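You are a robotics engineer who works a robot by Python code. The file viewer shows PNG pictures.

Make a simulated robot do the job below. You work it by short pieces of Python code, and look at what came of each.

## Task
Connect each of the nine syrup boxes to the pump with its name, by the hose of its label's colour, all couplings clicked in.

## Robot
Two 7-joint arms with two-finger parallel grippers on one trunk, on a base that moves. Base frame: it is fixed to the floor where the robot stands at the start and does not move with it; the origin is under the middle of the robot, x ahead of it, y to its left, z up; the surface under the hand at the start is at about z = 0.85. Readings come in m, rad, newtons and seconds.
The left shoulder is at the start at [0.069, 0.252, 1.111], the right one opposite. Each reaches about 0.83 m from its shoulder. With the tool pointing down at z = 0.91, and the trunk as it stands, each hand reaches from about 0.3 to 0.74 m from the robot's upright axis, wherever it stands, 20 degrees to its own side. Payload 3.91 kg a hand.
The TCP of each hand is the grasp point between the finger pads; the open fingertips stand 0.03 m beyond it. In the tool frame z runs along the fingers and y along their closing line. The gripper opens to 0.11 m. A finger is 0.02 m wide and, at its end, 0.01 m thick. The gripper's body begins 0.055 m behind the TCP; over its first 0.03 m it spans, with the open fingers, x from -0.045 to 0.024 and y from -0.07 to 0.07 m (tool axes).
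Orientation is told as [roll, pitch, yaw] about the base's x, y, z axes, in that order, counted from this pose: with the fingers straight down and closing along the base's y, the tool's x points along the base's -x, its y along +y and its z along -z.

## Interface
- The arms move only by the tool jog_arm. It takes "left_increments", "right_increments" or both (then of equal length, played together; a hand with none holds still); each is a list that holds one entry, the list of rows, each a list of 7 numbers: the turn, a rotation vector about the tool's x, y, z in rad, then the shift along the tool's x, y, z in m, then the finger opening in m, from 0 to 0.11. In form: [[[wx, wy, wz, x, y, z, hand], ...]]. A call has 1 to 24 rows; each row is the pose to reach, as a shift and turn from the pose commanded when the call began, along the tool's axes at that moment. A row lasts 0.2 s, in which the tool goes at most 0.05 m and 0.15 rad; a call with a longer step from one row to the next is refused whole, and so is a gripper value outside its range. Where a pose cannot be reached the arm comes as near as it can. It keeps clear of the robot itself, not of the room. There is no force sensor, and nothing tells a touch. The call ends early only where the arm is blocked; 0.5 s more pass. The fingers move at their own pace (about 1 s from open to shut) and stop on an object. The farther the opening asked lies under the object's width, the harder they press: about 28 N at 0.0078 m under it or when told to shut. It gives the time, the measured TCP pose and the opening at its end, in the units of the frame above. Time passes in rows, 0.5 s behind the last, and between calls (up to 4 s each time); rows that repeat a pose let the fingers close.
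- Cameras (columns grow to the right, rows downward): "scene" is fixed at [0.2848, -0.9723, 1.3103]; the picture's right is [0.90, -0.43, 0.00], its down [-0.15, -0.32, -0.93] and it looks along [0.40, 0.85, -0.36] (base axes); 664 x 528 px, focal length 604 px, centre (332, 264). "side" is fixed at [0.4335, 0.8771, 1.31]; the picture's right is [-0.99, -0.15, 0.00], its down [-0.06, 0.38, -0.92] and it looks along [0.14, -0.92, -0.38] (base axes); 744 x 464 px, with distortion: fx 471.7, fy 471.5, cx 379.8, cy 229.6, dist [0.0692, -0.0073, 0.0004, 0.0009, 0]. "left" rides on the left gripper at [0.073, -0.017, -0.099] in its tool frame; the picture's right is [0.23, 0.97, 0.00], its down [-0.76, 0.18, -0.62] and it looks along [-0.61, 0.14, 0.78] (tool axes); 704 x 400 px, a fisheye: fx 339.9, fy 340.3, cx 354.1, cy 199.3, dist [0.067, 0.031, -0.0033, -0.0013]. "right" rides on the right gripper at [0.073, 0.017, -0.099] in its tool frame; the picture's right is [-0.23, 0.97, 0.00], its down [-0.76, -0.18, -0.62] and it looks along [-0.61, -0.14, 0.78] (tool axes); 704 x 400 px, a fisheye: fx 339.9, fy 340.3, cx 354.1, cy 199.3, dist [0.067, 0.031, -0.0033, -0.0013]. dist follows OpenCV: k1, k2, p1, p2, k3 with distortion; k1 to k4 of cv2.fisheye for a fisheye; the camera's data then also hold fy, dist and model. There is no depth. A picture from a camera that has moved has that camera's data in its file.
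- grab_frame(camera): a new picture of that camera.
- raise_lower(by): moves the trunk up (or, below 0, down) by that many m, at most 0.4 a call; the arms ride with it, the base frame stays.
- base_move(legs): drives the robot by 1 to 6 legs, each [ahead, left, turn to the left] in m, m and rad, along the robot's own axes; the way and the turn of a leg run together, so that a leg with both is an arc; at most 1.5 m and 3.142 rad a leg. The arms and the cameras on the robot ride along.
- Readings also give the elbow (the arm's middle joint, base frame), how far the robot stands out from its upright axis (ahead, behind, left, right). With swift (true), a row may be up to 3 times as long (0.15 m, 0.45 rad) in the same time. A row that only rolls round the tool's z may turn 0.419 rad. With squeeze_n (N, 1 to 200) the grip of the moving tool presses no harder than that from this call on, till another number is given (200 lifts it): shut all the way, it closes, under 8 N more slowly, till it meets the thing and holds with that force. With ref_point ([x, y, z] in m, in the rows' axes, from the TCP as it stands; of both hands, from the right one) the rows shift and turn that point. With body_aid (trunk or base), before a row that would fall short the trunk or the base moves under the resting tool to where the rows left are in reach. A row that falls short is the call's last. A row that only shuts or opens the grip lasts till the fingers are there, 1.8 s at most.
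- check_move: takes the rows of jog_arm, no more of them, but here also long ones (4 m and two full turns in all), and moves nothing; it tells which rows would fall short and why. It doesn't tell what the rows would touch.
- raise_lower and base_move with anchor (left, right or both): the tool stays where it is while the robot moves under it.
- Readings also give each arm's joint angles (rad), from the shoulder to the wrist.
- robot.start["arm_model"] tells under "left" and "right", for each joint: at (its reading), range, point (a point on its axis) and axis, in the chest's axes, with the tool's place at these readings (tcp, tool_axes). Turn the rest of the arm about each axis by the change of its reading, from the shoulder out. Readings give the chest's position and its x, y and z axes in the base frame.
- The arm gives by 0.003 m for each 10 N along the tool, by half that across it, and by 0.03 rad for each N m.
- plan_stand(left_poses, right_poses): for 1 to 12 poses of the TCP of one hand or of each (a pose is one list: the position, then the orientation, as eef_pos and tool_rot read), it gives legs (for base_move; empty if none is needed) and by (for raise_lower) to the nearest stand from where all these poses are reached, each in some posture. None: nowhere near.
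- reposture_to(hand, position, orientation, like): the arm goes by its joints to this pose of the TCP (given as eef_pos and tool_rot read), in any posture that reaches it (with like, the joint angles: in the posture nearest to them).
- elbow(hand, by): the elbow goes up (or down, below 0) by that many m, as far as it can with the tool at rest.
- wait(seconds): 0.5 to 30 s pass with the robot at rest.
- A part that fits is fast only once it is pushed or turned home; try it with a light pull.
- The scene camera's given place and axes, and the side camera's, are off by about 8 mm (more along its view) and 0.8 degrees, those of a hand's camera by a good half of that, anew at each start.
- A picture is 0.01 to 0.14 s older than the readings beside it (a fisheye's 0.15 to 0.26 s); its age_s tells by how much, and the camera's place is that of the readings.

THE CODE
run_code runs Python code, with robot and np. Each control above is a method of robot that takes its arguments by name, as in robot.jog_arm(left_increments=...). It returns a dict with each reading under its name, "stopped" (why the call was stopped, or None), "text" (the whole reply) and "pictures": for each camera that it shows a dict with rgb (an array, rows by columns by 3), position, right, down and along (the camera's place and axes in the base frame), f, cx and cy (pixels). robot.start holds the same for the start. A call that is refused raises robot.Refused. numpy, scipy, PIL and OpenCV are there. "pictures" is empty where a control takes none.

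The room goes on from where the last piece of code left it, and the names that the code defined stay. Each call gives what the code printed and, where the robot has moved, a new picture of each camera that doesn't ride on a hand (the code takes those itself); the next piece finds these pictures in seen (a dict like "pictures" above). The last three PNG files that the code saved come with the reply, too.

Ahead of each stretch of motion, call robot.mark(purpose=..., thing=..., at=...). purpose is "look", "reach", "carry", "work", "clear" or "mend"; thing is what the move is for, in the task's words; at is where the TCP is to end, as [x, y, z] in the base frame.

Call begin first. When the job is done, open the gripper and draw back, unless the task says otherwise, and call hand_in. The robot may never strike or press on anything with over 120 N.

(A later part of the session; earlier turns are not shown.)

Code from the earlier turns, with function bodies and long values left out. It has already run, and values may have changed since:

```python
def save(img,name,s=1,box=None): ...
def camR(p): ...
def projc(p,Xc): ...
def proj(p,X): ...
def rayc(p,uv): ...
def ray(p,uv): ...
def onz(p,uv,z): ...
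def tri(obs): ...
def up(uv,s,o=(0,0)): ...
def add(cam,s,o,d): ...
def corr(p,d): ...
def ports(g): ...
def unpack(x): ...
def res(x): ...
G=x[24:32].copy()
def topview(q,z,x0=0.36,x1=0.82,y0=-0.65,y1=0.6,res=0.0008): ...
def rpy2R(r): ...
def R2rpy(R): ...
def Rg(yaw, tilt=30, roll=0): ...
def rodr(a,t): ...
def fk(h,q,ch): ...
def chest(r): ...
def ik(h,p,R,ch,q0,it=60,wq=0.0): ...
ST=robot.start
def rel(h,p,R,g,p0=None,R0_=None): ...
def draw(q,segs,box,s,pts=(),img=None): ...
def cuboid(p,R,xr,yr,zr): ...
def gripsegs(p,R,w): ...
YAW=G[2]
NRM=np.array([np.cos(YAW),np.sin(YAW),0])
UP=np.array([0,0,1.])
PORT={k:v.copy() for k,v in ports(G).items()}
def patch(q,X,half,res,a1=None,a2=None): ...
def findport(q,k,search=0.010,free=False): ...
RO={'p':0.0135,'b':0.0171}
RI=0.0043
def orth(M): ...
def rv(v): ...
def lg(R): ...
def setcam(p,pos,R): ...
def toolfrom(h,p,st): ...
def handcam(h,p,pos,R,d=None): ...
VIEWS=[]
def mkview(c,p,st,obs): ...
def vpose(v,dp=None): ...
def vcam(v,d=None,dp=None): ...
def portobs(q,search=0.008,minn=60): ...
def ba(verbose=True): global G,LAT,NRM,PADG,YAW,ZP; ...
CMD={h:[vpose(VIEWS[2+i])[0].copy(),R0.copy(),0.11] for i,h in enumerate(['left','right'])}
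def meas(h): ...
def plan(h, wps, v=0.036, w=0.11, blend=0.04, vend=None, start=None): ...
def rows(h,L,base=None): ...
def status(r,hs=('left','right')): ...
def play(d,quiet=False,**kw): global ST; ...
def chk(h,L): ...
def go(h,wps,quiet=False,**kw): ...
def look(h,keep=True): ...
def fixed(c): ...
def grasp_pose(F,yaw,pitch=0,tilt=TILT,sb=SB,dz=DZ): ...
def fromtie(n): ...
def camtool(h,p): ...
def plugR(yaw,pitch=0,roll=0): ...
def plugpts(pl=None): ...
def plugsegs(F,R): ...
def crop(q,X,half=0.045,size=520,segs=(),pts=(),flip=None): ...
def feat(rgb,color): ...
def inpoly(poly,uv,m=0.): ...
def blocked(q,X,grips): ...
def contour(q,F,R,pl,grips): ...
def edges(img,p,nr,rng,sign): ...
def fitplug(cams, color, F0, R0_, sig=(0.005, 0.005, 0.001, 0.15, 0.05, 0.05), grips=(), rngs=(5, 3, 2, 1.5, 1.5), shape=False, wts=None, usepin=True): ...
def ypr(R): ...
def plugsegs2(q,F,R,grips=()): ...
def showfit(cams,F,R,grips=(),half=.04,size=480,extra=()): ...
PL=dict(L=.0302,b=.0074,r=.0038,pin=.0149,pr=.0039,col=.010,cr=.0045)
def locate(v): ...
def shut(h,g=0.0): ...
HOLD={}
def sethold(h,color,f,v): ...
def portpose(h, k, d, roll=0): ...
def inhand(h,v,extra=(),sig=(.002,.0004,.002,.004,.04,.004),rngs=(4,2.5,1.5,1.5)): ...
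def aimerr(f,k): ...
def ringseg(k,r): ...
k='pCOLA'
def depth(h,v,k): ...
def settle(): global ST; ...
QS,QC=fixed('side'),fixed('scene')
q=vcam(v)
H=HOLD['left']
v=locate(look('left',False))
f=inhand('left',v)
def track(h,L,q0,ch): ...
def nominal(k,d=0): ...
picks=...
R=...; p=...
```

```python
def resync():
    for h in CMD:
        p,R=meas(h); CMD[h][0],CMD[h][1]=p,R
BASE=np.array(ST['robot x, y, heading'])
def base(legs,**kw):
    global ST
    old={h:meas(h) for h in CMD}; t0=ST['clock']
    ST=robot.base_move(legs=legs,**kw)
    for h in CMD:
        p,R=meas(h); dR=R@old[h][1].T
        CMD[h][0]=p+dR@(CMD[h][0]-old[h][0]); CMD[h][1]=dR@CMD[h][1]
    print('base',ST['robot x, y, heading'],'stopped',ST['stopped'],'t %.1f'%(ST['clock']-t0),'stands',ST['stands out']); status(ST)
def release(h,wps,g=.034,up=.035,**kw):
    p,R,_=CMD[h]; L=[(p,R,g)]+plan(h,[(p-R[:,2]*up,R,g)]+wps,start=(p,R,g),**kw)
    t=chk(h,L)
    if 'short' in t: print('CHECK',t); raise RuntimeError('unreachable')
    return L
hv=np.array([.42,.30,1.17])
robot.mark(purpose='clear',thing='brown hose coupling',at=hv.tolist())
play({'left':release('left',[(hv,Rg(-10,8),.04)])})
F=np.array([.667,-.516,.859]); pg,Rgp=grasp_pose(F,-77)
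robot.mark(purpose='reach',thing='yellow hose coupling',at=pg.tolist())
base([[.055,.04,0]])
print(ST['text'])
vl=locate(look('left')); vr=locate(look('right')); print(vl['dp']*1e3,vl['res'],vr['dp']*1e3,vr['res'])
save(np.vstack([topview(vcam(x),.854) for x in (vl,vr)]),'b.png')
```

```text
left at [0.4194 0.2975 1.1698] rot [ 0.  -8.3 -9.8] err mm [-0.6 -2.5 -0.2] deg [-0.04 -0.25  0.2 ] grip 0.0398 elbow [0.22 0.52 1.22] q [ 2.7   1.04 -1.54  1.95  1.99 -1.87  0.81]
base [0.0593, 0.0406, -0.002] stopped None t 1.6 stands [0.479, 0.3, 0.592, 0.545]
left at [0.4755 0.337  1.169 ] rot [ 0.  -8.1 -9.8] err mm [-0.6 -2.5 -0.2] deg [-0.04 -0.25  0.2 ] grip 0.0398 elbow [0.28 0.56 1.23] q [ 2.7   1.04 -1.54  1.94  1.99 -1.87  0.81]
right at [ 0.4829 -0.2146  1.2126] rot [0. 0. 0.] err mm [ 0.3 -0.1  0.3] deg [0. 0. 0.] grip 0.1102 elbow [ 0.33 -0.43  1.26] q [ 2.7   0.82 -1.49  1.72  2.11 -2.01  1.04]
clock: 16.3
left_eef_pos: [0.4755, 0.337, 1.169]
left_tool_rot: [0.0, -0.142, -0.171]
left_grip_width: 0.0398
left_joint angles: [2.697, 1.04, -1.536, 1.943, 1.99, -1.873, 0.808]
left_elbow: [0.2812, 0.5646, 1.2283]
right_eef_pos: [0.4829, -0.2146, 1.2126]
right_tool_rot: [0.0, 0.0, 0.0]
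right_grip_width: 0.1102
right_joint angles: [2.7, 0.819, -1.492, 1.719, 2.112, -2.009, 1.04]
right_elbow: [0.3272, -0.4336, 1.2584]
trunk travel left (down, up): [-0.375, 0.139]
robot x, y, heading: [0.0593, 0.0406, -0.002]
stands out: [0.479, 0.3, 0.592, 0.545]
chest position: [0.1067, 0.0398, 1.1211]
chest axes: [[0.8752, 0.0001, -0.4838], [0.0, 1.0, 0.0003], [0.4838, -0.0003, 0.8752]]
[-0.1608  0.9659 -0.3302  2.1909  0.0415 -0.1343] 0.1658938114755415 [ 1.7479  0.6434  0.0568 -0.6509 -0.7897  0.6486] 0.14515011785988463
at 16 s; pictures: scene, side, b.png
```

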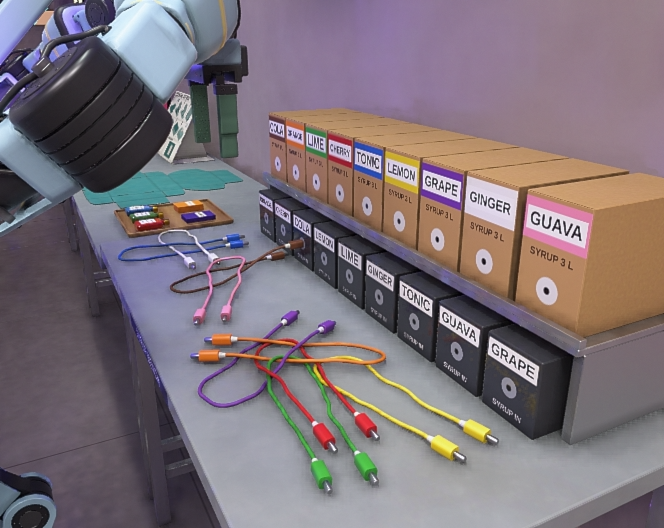

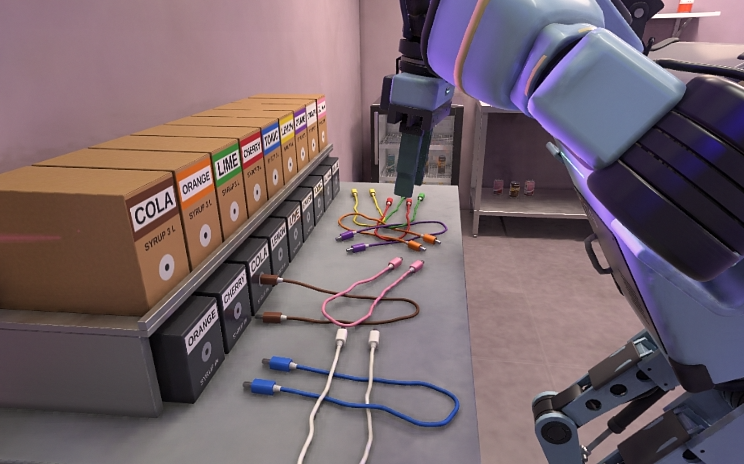

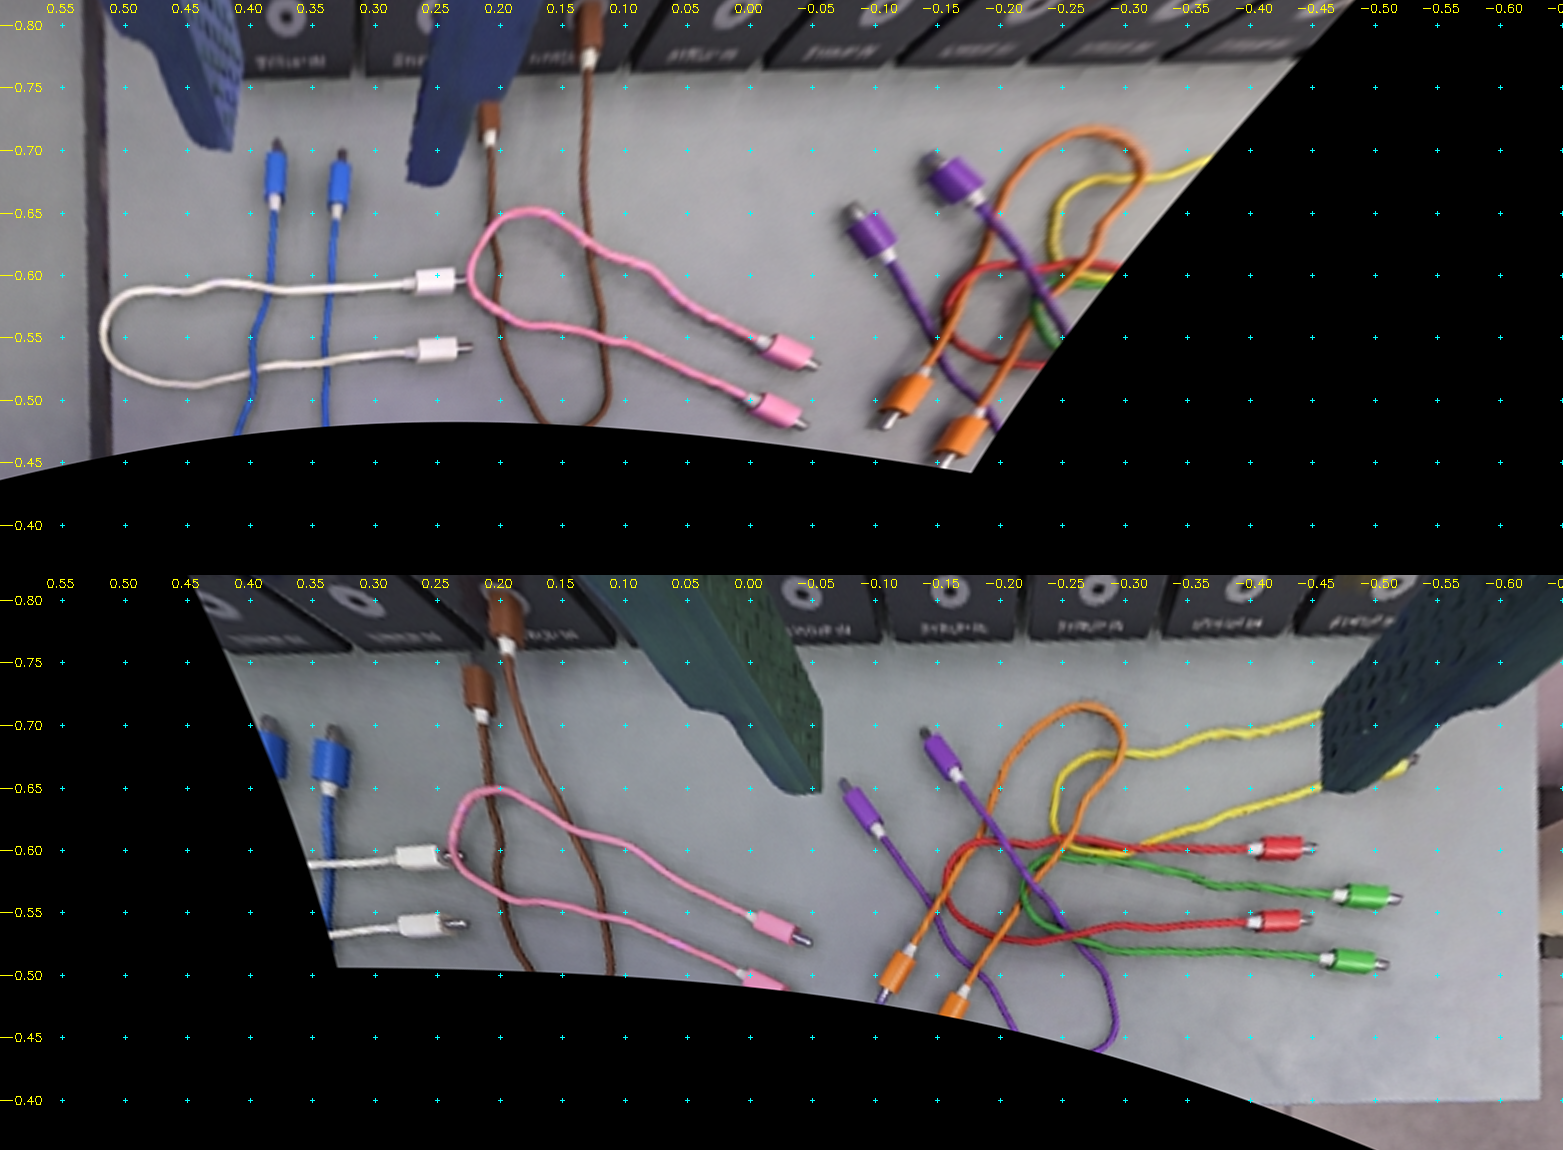

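```python
ZA=0.8591
PICK={}
def viewall(h,v,f=None,extra=()):
    q=vcam(v); save(q['rgb'][::-1,::-1],'a.png',2)
    if f is not None: save(showfit([q,fixed('side'),fixed('scene')],f['F'],f['R'],size=400,extra=extra),'b.png')
def prelook(h,color,F,R,use=('scene',),sig=(.006,.006,.0015,.15,.08,.06),doba=True):
    settle(); v=look(h); locate(v)
    if doba and len(v['obs'])>=2: ba(False)
    gr=[(*vpose(v),ST[h+'_grip_width'])]
    f=fitplug([vcam(v)]+[fixed(c) for c in use],color,F,R,grips=gr,sig=sig,rngs=(7,5,3,2,1.5,1.5))
    print('ports',list(v['obs']),'dp',(v['dp']*1e3).round(1),'act-cmd',((vpose(v)[0]-CMD[h][0])*1e3).round(1))
    print('plug',f['F'],ypr(f['R']),'sd',(f['sd']*1e3).round(1),'med %.2f'%f['med'])
    PICK[h]=dict(color=color,f=f,v=v); viewall(h,v,f); return f
def prepose(F,yaw,pitch=0,h=.035,**kw):
    pg,R=grasp_pose(np.array(F),yaw,pitch,**kw); return pg+UP*h-.010*np.array([np.cos(np.radians(yaw)),np.sin(np.radians(yaw)),0]),R
QC=fixed('scene'); f=fitplug([QC,vcam(VIEWS[3])],'yellow',np.array([.6669,-.5163,ZA]),plugR(-75),sig=(.005,.005,.001,.15,.02,.02),usepin=False,grips=[(*vpose(VIEWS[3]),.11)]); print(f['F'],ypr(f['R']))
p1,R1=prepose(f['F'],ypr(f['R'])[0])
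go('right',[(p1+[-.02,.04,.09],R1,.04),(p1,R1,.036)])
f=prelook('right','yellow',f['F'],f['R'])
```

```text
[ 0.667  -0.5154  0.8589] [-74.9   0.2   0. ]
right at [ 0.6601 -0.4767  0.9176] rot [  0.  -30.1 -75.1] err mm [ 3.3  1.1 -0.3] deg [-0.13 -0.04 -0.21] grip 0.036 elbow [ 0.34 -0.47  1.13] q [ 2.2   0.95 -1.87  1.33  1.17 -1.47  1.75]
ports ['pGRAPE'] dp [ 1.4  0.4  1.8  0.  -0.3  0.1] act-cmd [4.2 1.7 2.2]
plug [ 0.6646 -0.5148  0.8601] [-75.1   0.5   1.8] sd [ 0.3  0.1  0.2  6.2 10.1 29.7] med 0.44
at 21 s; pictures: scene, side, a.png, b.png
```

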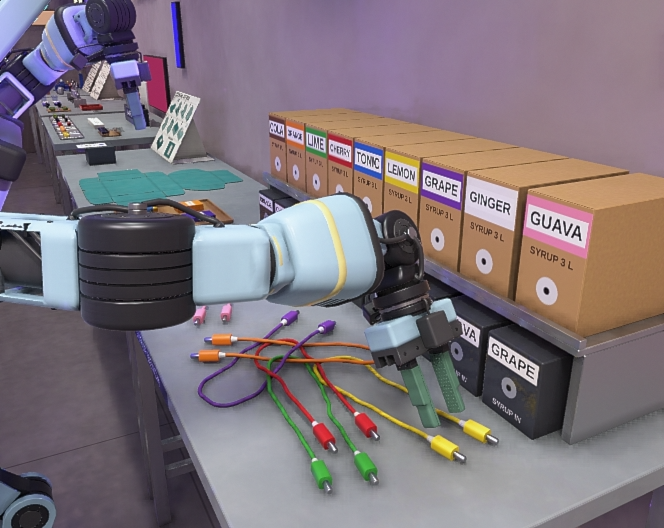

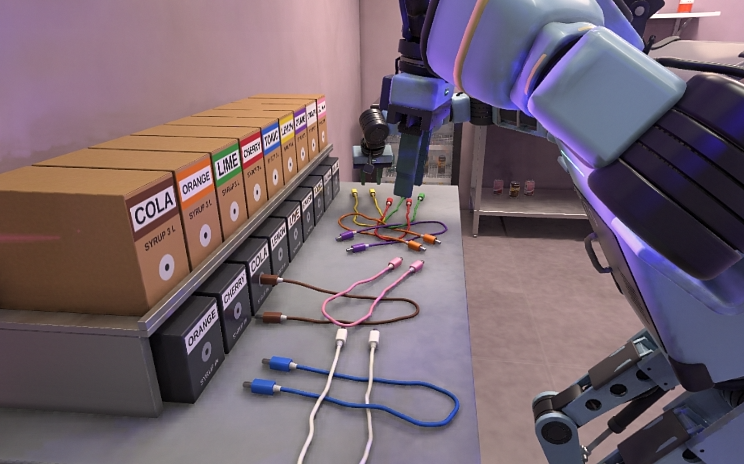

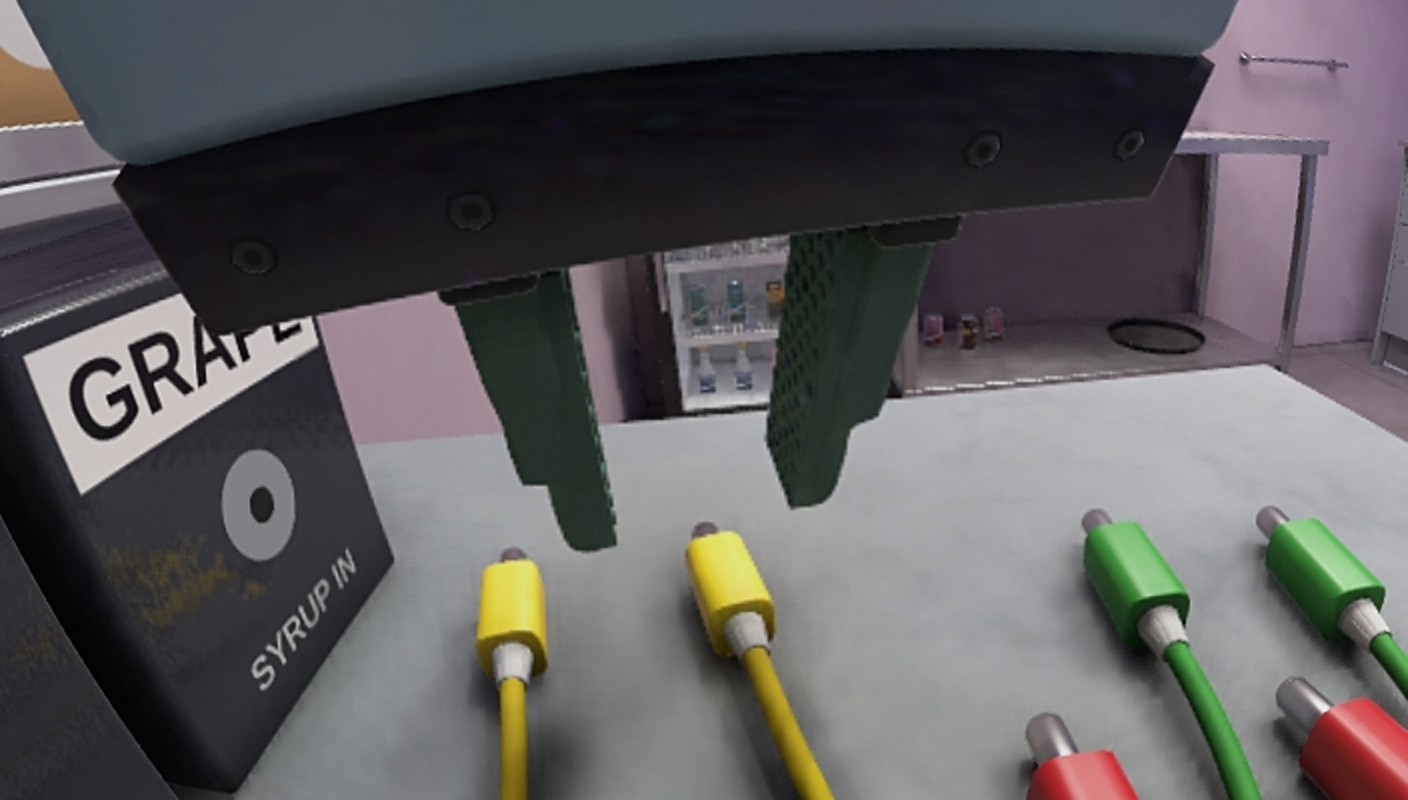

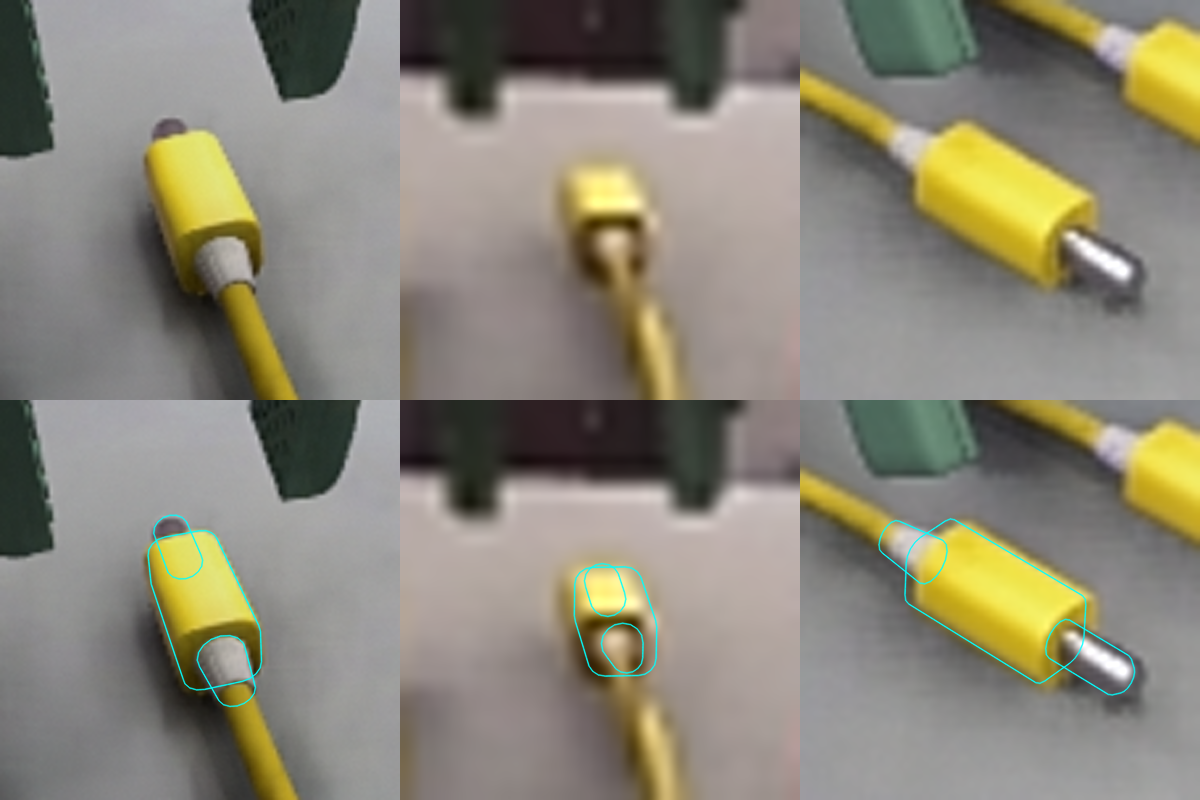

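```python
v=PICK['right']['v']; VIEWS.append(v); r=ba(); print([ (x['cam'],(x['dp']*1e3).round(1).tolist()) for x in VIEWS[2:]])
gr=[(*vpose(v),.036)]; QC=fixed('scene'); QS=fixed('side')
for col,F,yw in [('yellow',[.667,-.5154,ZA],-75),('yellow',[.7226,-.5076,ZA],-74),('green',[.561,-.5035,ZA],-95),('green',[.5093,-.4929,ZA],-97)]:
    for nm,cams in [('hand',[vcam(v)]),('scene',[QC]),('r0',[vcam(VIEWS[3])])]:
        f=fitplug(cams,col,np.array(F),plugR(yw),grips=gr+[(*vpose(VIEWS[3]),.11)]*(nm=='r0'),sig=(.006,.006,.0001,.15,.005,.01),rngs=(7,5,3,2,1.5,1.5),usepin=False)
        print(col,nm,f['F'],ypr(f['R']),'%.2f'%f['med'],f['n'])
```

```text
cams [[-3.4, -6.5, -12.1, -0.7, 13.4, 5.6], [-0.6, -1.8, -1.4, -3.3, 0.5, 6.9], [1.1, -3.8, -5.5, 4.2, 0.4, -2.0], [-0.5, -1.5, -0.7, 0.1, -1.5, -0.7]]
sd hand [0.2 0.5 0.6 1.6 1.1 0.8 0.2 0.5 0.6 1.4 1.  1. ]
G [ 0.7628 -0.058   0.0164  0.1062  0.9004  0.0347  1.0307 -0.0001] ZP 0.8593 +- 0.0007 pad [0.0095 0.0287 0.0007] sdG [0.7 0.4 1.1 0.1 0.6 0.3 0.6 0.3]
rms [0.6, 0.5, 0.3, 0.5, 0.2, 0.2, 0.3, 0.2, 0.7, 0.2, 0.6]
[('left', [0.1, -0.2, 0.3, -0.6, -0.2, 0.1]), ('right', [-0.5, -0.2, -0.4, 0.3, 0.4, -0.4]), ('left', [-0.3, -0.4, 0.1, 0.2, 0.0, -0.3]), ('left', [-0.0, 0.7, -0.2, 0.6, 0.1, 0.3]), ('right', [0.9, 0.3, -0.1, -0.3, -0.4, 0.3]), ('right', [0.2, -0.1, 0.6, -0.0, -0.1, -0.0])]
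yellow hand [ 0.6633 -0.515   0.8591] [-75.4   0.1   0.1] 0.28 93
yellow scene [ 0.6641 -0.5168  0.8591] [-75.1   0.    0. ] 0.44 51
yellow r0 [ 0.6652 -0.5145  0.8591] [-72.8   0.   -0. ] 0.28 19
yellow hand [ 0.7189 -0.5062  0.8591] [-74.    0.1  -0.3] 0.40 93
yellow scene [ 0.7198 -0.5079  0.8591] [-73.7   0.    0. ] 0.41 49
yellow r0 [ 0.7201 -0.507   0.8591] [-73.3   0.   -0. ] 0.29 17
green hand [ 0.5571 -0.502   0.8591] [-95.6   0.    0. ] 0.38 98
green scene [ 0.5577 -0.5052  0.8591] [-94.9   0.   -0. ] 0.06 46
green r0 [ 0.5583 -0.5018  0.8591] [-94.4   0.    0. ] 0.20 44
green hand [ 0.5057 -0.4913  0.8591] [-97.3  -0.   -0.1] 0.40 99
green scene [ 0.5061 -0.4949  0.8591] [-97.3   0.    0. ] 0.19 47
green r0 [ 0.5068 -0.4911  0.8591] [-96.2  -0.    0. ] 0.17 47
at 21 s; pictures: none, as the robot has not moved
```

```python
def za(): return G[4]-0.0424
def take(h,f=None,g=None,use=('scene',),flat=True,**kw):
    P_=PICK[h]; f=P_['f'] if f is None else f; y,pt,_=ypr(f['R'])
    pg,R=grasp_pose(f['F'],y,pt if abs(pt)>1.5 else 0,**kw); o=CMD[h][0]-vpose(P_['v'])[0]; g=CMD[h][2] if g is None else g
    L=plan(h,[(pg+o+(CMD[h][0]-o-pg)*[.3,.3,.55],R,g),(pg+o,R,g)],v=.015,blend=.01)
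    play({h:L+[(L[-1][0],L[-1][1],0.)]})
    v=locate(look(h,False)); gr=[(*vpose(v),ST[h+'_grip_width'])]; print('tcp-aim',((vpose(v)[0]-pg)*1e3).round(1),list(v['obs']))
    p,Rt=vpose(v); a=f['R'][:,0]-Rt[:,1]*(f['R'][:,0]@Rt[:,1]); a/=np.linalg.norm(a); F=f['F']-Rt[:,1]*((f['F']-p)@Rt[:,1])
    f2=fitplug([vcam(v)],P_['color'],F,np.c_[a,Rt[:,1],np.cross(a,Rt[:,1])],grips=gr,sig=(.002,.0004,.0004 if flat else .0015,.005,.015 if flat else .06,.005),rngs=(4,2.5,1.5,1.5))
    print('plug',f2['F'],ypr(f2['R']),'shift',(f2['x']*1e3).round(1),'med %.2f'%f2['med']); sethold(h,P_['color'],f2,v); viewall(h,v,f2); return v
f=fitplug([vcam(v),QC],'yellow',np.array([.664,-.516,za()]),plugR(-75),grips=gr,sig=(.006,.006,.0004,.15,.01,.02)); print(f['F'],ypr(f['R']),f['med'])
v=take('right',f)
```

```text
[ 0.6636 -0.516   0.8584] [-75.   -0.1   0.4] 0.4716203131540189
right at [ 0.6551 -0.4898  0.8818] rot [  0.  -30.1 -75.2] err mm [ 2.1 -0.7  0.4] deg [-0.13 -0.04 -0.23] grip 0.0151 elbow [ 0.34 -0.47  1.12] q [ 2.18  0.96 -1.93  1.32  1.16 -1.39  1.77]
tcp-aim [-1.1 -0.8 -0. ] ['pGRAPE']
plug [ 0.6618 -0.5147  0.8588] [-75.2  -0.1   0.1] shift [-1.7 -0.1  0.4 -0.7 -0.9  0.2] med 0.43
hold [-11.3923  -0.0769  33.8086] tilt 30.2
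at 23 s; pictures: scene, side, a.png, b.png
```

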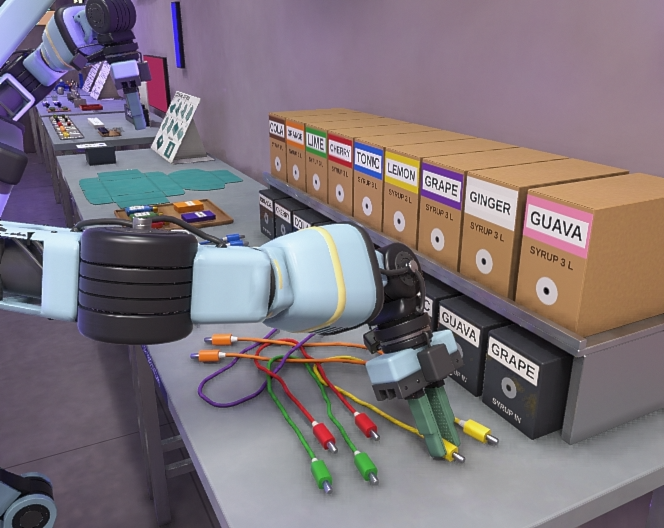

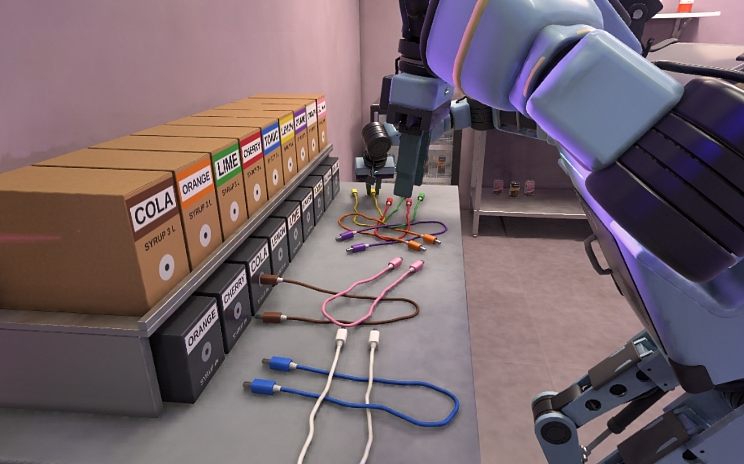

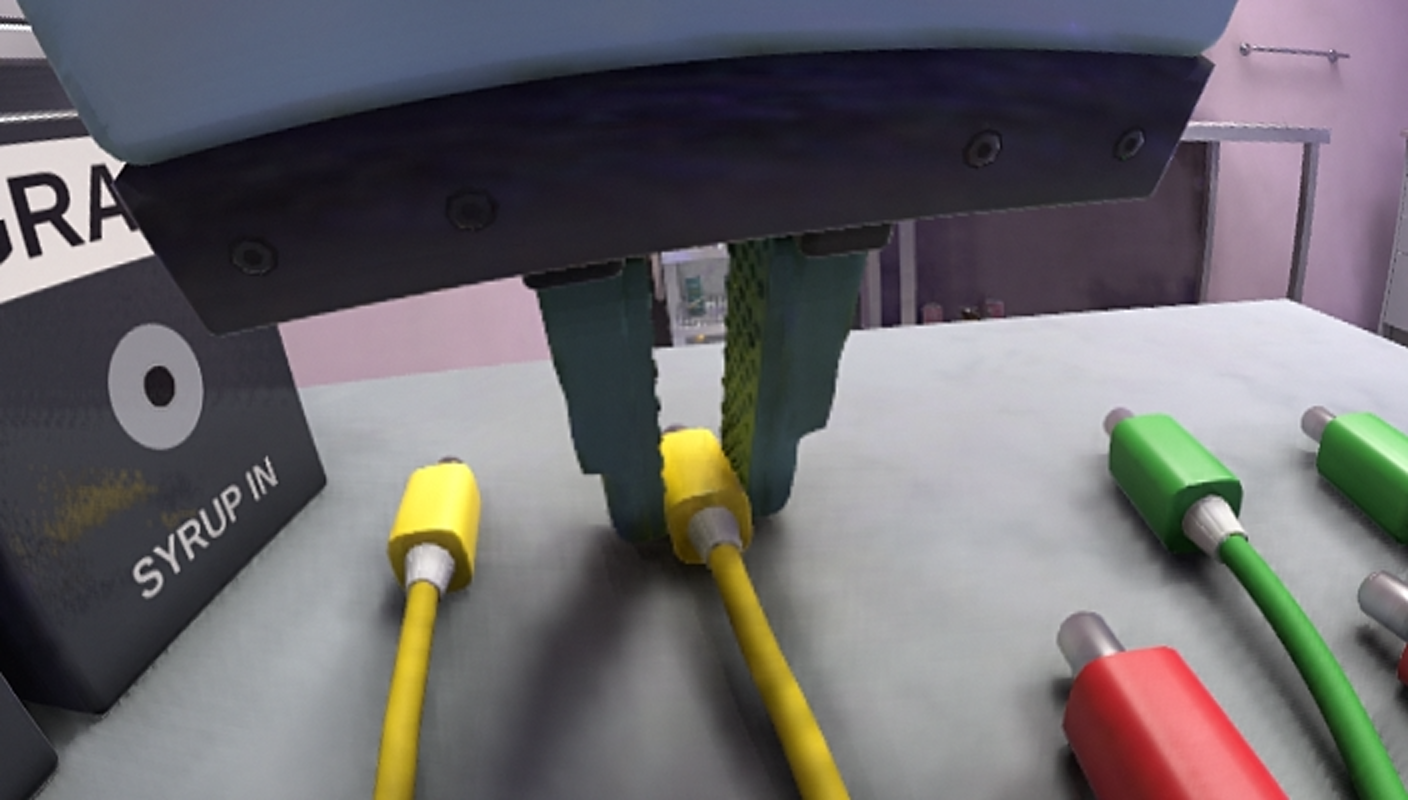

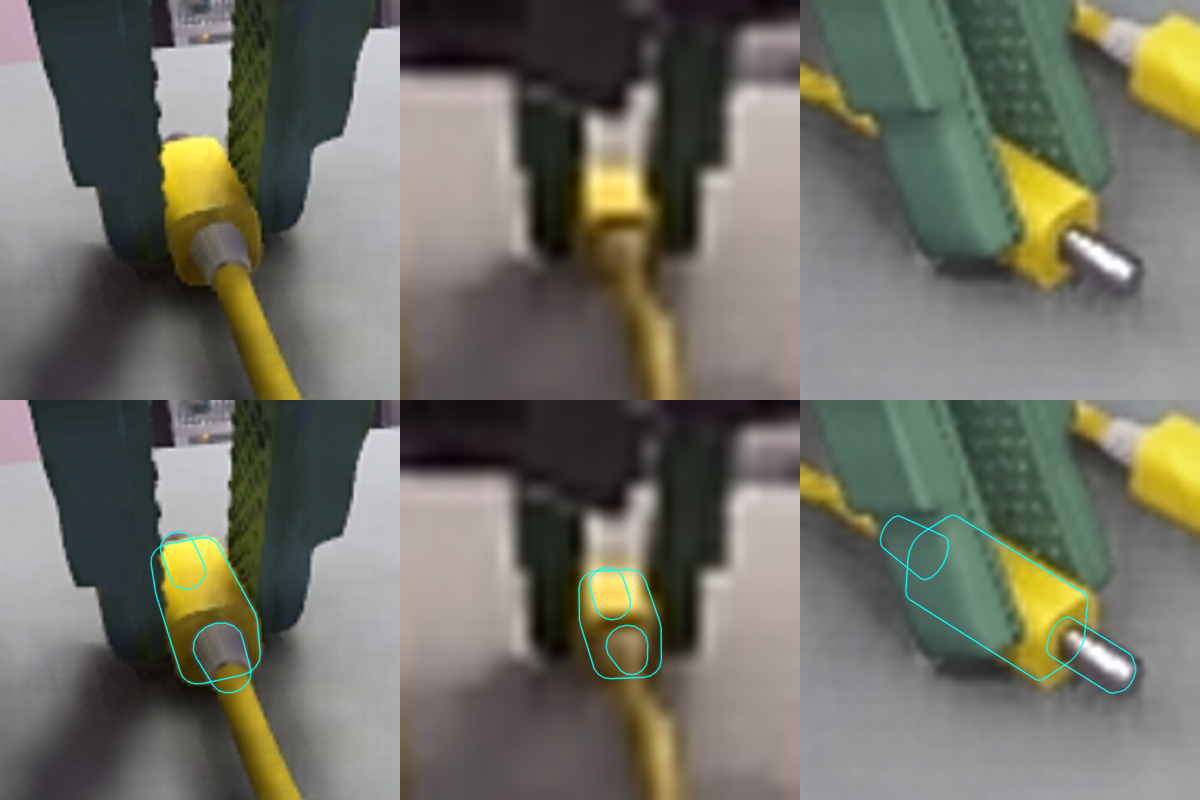

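```python
def fitplug(cams,color,F0,R0_,sig=(.005,.005,.001,.15,.05,.05),grips=(),rngs=(5,3,2,1.5,1.5),wts=None,usepin=True):
    FE=[feat(q['rgb'],color) for q in cams]; nc=len(cams); x=np.zeros(6+2*nc); wts=wts or [1]*nc
    M={k:np.vstack(g) for k,g in plugpts().items()}
    def pose(x): return F0+R0_@x[:3],R0_@rv([x[5],-x[4],x[3]])
    sg=np.r_[sig,[1.,.5]*nc]
    for rng in rngs:
        F,R=pose(x); T=[]
        for ci,(q,fe,wq) in enumerate(zip(cams,FE,wts)):
            for k,i,j,t,p,nr in contour(q,F,R,PL,grips):
                if len(p)==0 or (k=='pin' and not usepin) or (k=='col' and color=='white'): continue
                off,st=edges(fe[0] if k=='body' else fe[1],p,nr,rng,0 if k=='pin' or color=='white' else 1)
                w=np.clip(st/(.12 if k=='body' and color!='white' else .15),0,1)*{'body':1,'col':.6,'pin':.4}[k]*wq
                T.append((q,M[k][i]*(1-t)+M[k][j]*t,p+nr*off[:,None],nr,w,6+2*ci+(k!='body'),k!='pin'))
        def f(x):
            F,R=pose(x)
            return np.concatenate([(((proj(q,F+m@R.T)-e)*nr).sum(1)+x[b]*u)*w/.6 for q,m,e,nr,w,b,u in T]+[np.zeros(0)])
        for it in range(3):
            e=f(x); J=np.array([(f(x+d*1e-5)-e)/1e-5 for d in np.eye(len(x))]).T; w=1/(1+(e/max(1.,rng/2))**2)*.4
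            Hh=(J*w[:,None]).T@J+np.diag(1/sg**2); x=x-np.linalg.solve(Hh,J.T@(w*e)+x/sg**2)
    F,R=pose(x); e=f(x)*.6
    return dict(F=F,R=R,x=x[:6],bias=x[6:],sd=np.sqrt(np.diag(np.linalg.inv(Hh)))[:6],med=float(np.median(np.abs(e))) if len(e) else 9,n=len(e))
p,R=vpose(v); H=HOLD['right']; F=p+R@H['F']; F[2]=za()
f2=fitplug([vcam(v)],'yellow',F,R@H['R'],grips=[(p,R,.015)],sig=(.003,.0004,.0002,.005,.01,.005)); print(f2['F'],f2['x']*1e3,f2['bias'],f2['med'])
sethold('right','yellow',f2,v)
k='pLEMON'; pp,Rp=portpose('right',k,.027)
robot.mark(purpose='carry',thing='yellow hose to the LEMON pump',at=pp.tolist())
go('right',[([.655,-.50,.95],None,0),([.655,-.47,1.07],Rg(-62),0),([.66,-.39,1.17],Rg(-35),0)],v=.025)
save(fixed('scene')['rgb'],'a.png',2.5,(150,100,560,520))
```

```text
[ 0.6619 -0.516   0.8581] [ 1.262  -0.1754  0.0522  0.2712  0.9699  0.1809] [1.1188 0.373 ] 0.2713573494409314
hold [-12.0908  -0.2529  35.1203] tilt 30.2
right at [ 0.6628 -0.3879  1.1712] rot [ -0.1 -30.1 -35. ] err mm [2.8 2.1 1.2] deg [-0.13 -0.01 -0.01] grip 0.0151 elbow [ 0.32 -0.45  1.23] q [ 2.64  0.9  -1.73  1.42  1.4  -1.66  1.04]
at 26 s; pictures: scene, side, a.png
```

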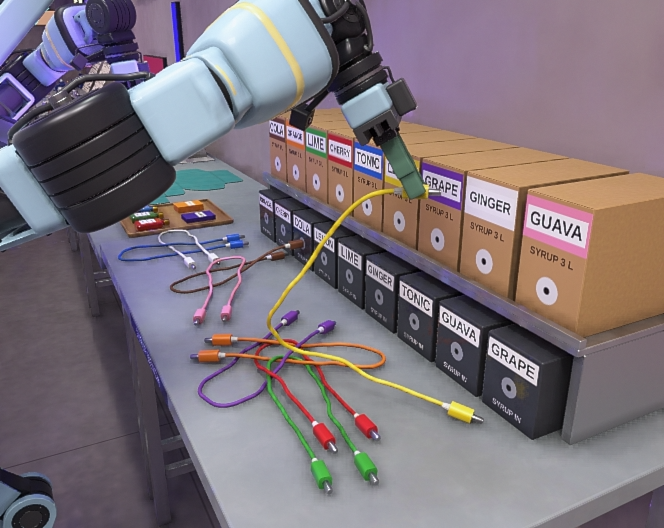

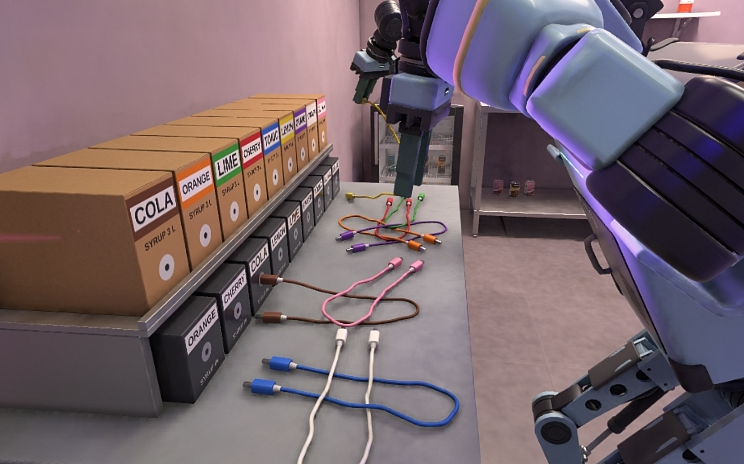

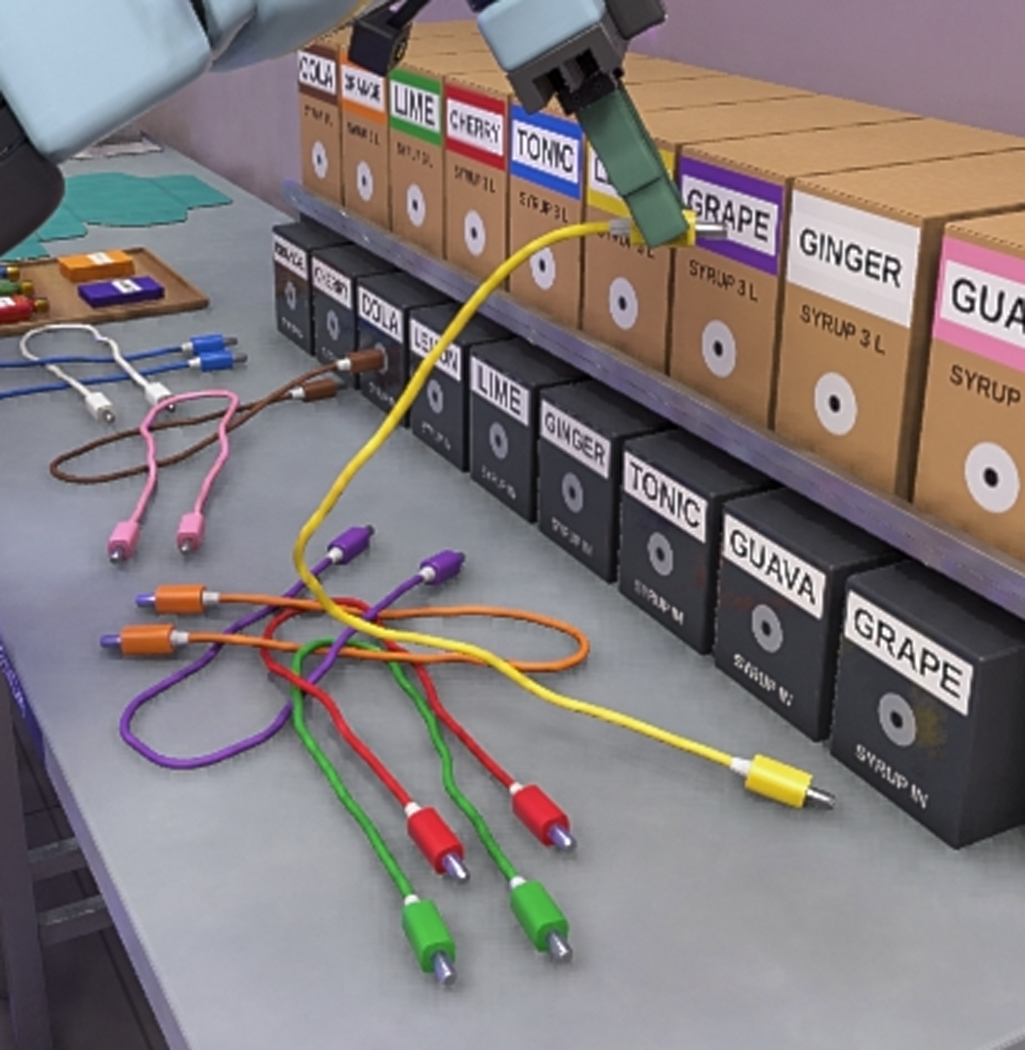

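```python
go('right',[([.665,-.31,1.28],Rg(-15),0),([.665,.0,1.28],Rg(0),0),([.665,.035,1.12],Rg(1),0)],v=.03,blend=.06)
save(fixed('scene')['rgb'],'a.png',3,(100,100,460,420)); save(fixed('side')['rgb'],'b.png',3,(220,60,500,340))
```

```text
right at [0.6665 0.0365 1.1202] rot [  0.1 -30.2   0.9] err mm [1.5 1.5 0.2] deg [ 0.1  -0.19 -0.03] grip 0.0151 elbow [ 0.43 -0.24  1.24] q [ 2.48  0.17 -1.64  1.34  1.48 -1.46  1.17]
at 32 s; pictures: scene, side, a.png, b.png
```

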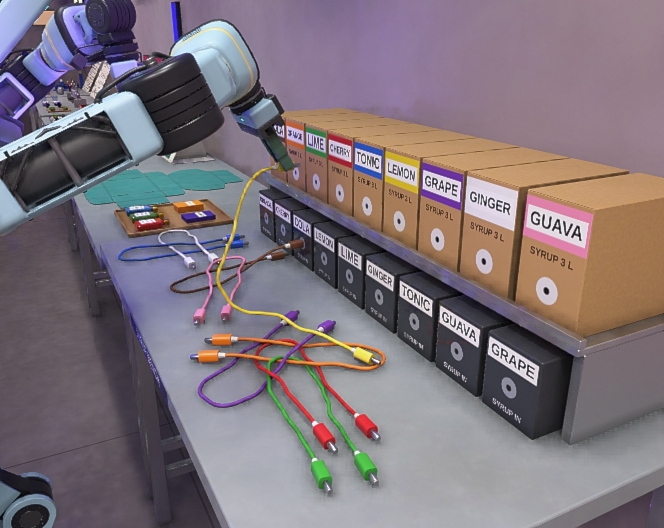

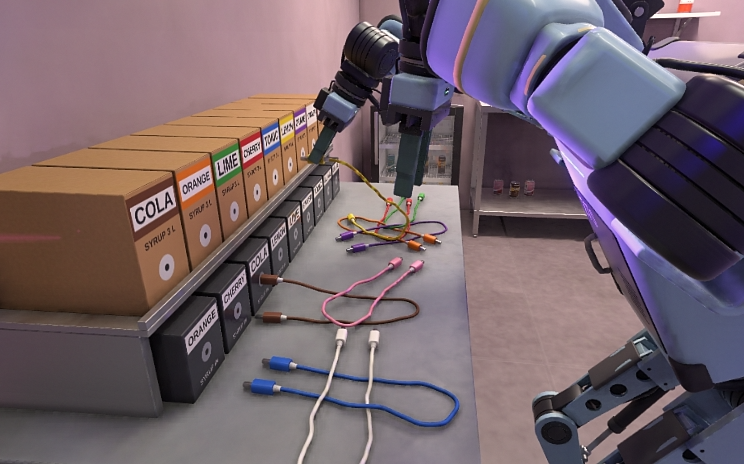

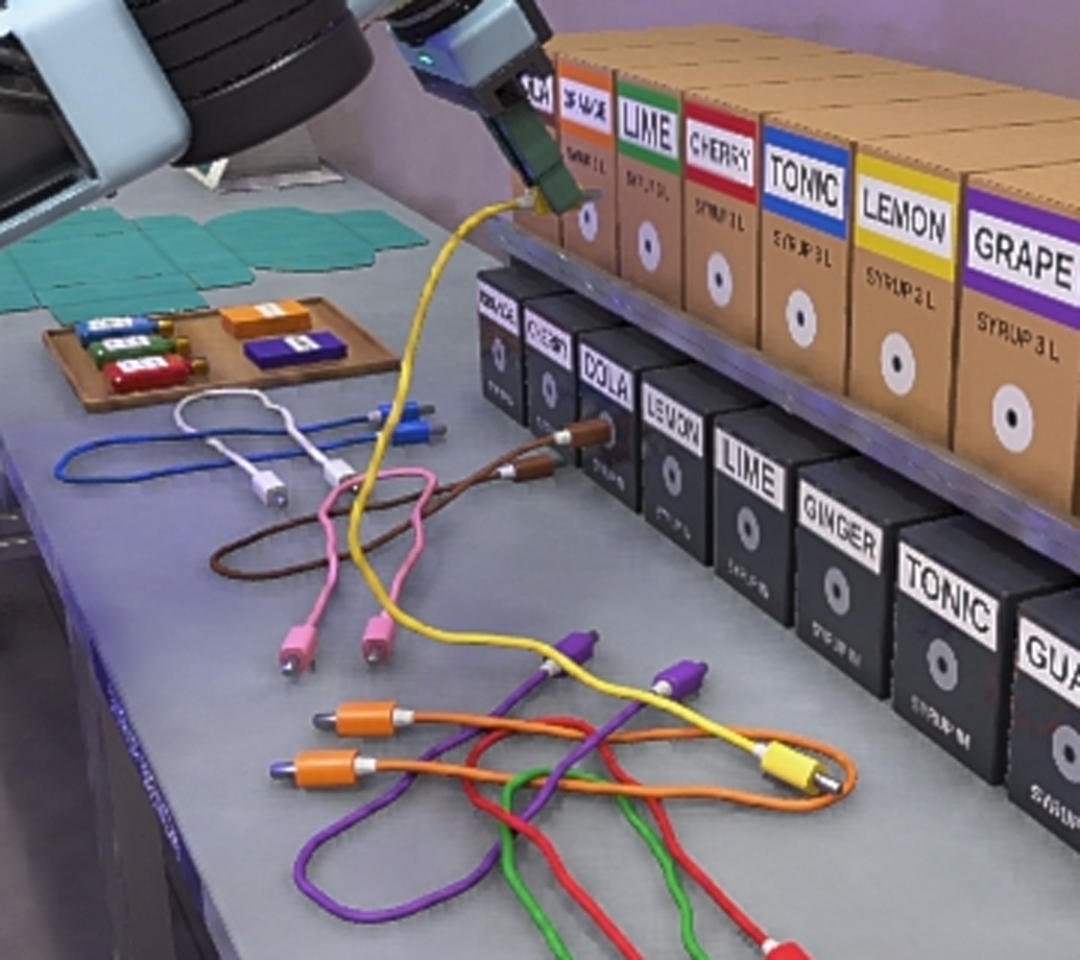

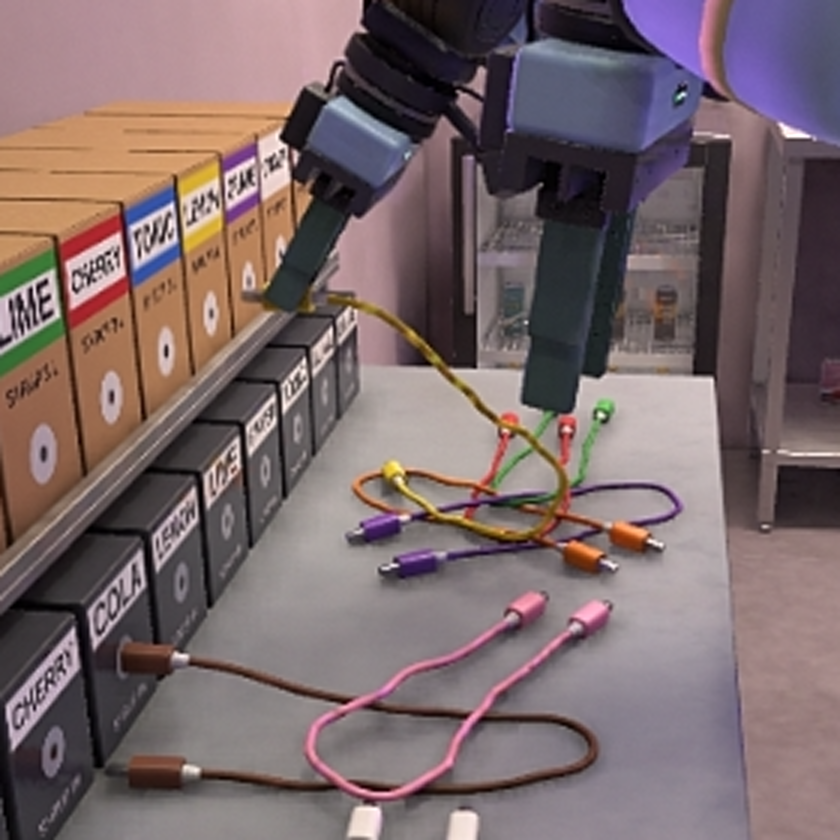

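```python
AIM={}
def aim(h,k,use=(),doba=True,sig=(.0006,.0003,.0006,.003,.03,.003)):
    settle(); v=look(h); locate(v)
    if doba and len(v['obs'])>=2: ba(False)
    H=HOLD[h]; p,R=vpose(v); nom=dict(F=p+R@H['F'],R=R@H['R'])
    f=inhand(h,v,[fixed(c) for c in use],sig=sig)
    print('ports',list(v['obs']),'dp',(v['dp']*1e3).round(1),'act-cmd',((p-CMD[h][0])*1e3).round(1))
    print('aim by hold',aimerr(nom,k).round(1),'by fit',aimerr(f,k).round(1),ypr(f['R']),'shift',(f['x']*1e3).round(1),'bias',f['bias'].round(1),'med %.2f'%f['med'])
    AIM[h]=dict(v=v,f=f,k=k); q=vcam(v); save(q['rgb'][::-1,::-1],'a.png',2)
    save(showfit([q,fixed('side'),fixed('scene')],f['F'],f['R'],size=400,extra=[ringseg(k,RI),ringseg(k,RO[k[0]])],half=.05),'b.png'); return f
def toport(h,k,via,roll=0,v=.028,**kw):
    pp,Rp=portpose(h,k,.027,roll); o=np.array([-.0012,0,0])
    return go(h,via+[(pp+o-NRM*.02+UP*.004,Rp,0),(pp+o,Rp,0)],v=v,**kw)
toport('right','pLEMON',[([.675,.05,.98],None,0)])
f=aim('right','pLEMON')
```

```text
right at [0.7081 0.0482 0.9246] rot [  0.1 -30.2   0.9] err mm [ 3.2  0.6 -0.1] deg [ 0.1  -0.02  0.03] grip 0.0151 elbow [ 0.45 -0.21  1.14] q [ 2.21  0.09 -1.83  1.26  1.26 -1.18  1.27]
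ports ['pLIME', 'pGINGER', 'pTONIC'] dp [-0.1 -0.3  0.1 -0.1 -0.   0. ] act-cmd [ 2.9  0.7 -0.1]
aim by hold [-10.5   0.5  -0.1] by fit [-10.6   0.4   0.3] [0.9 0.5 0. ] shift [-0.1 -0.1  0.2  0.2  9.7 -0. ] bias [1.  0.5] med 0.19
at 35 s; pictures: scene, side, a.png, b.png
```

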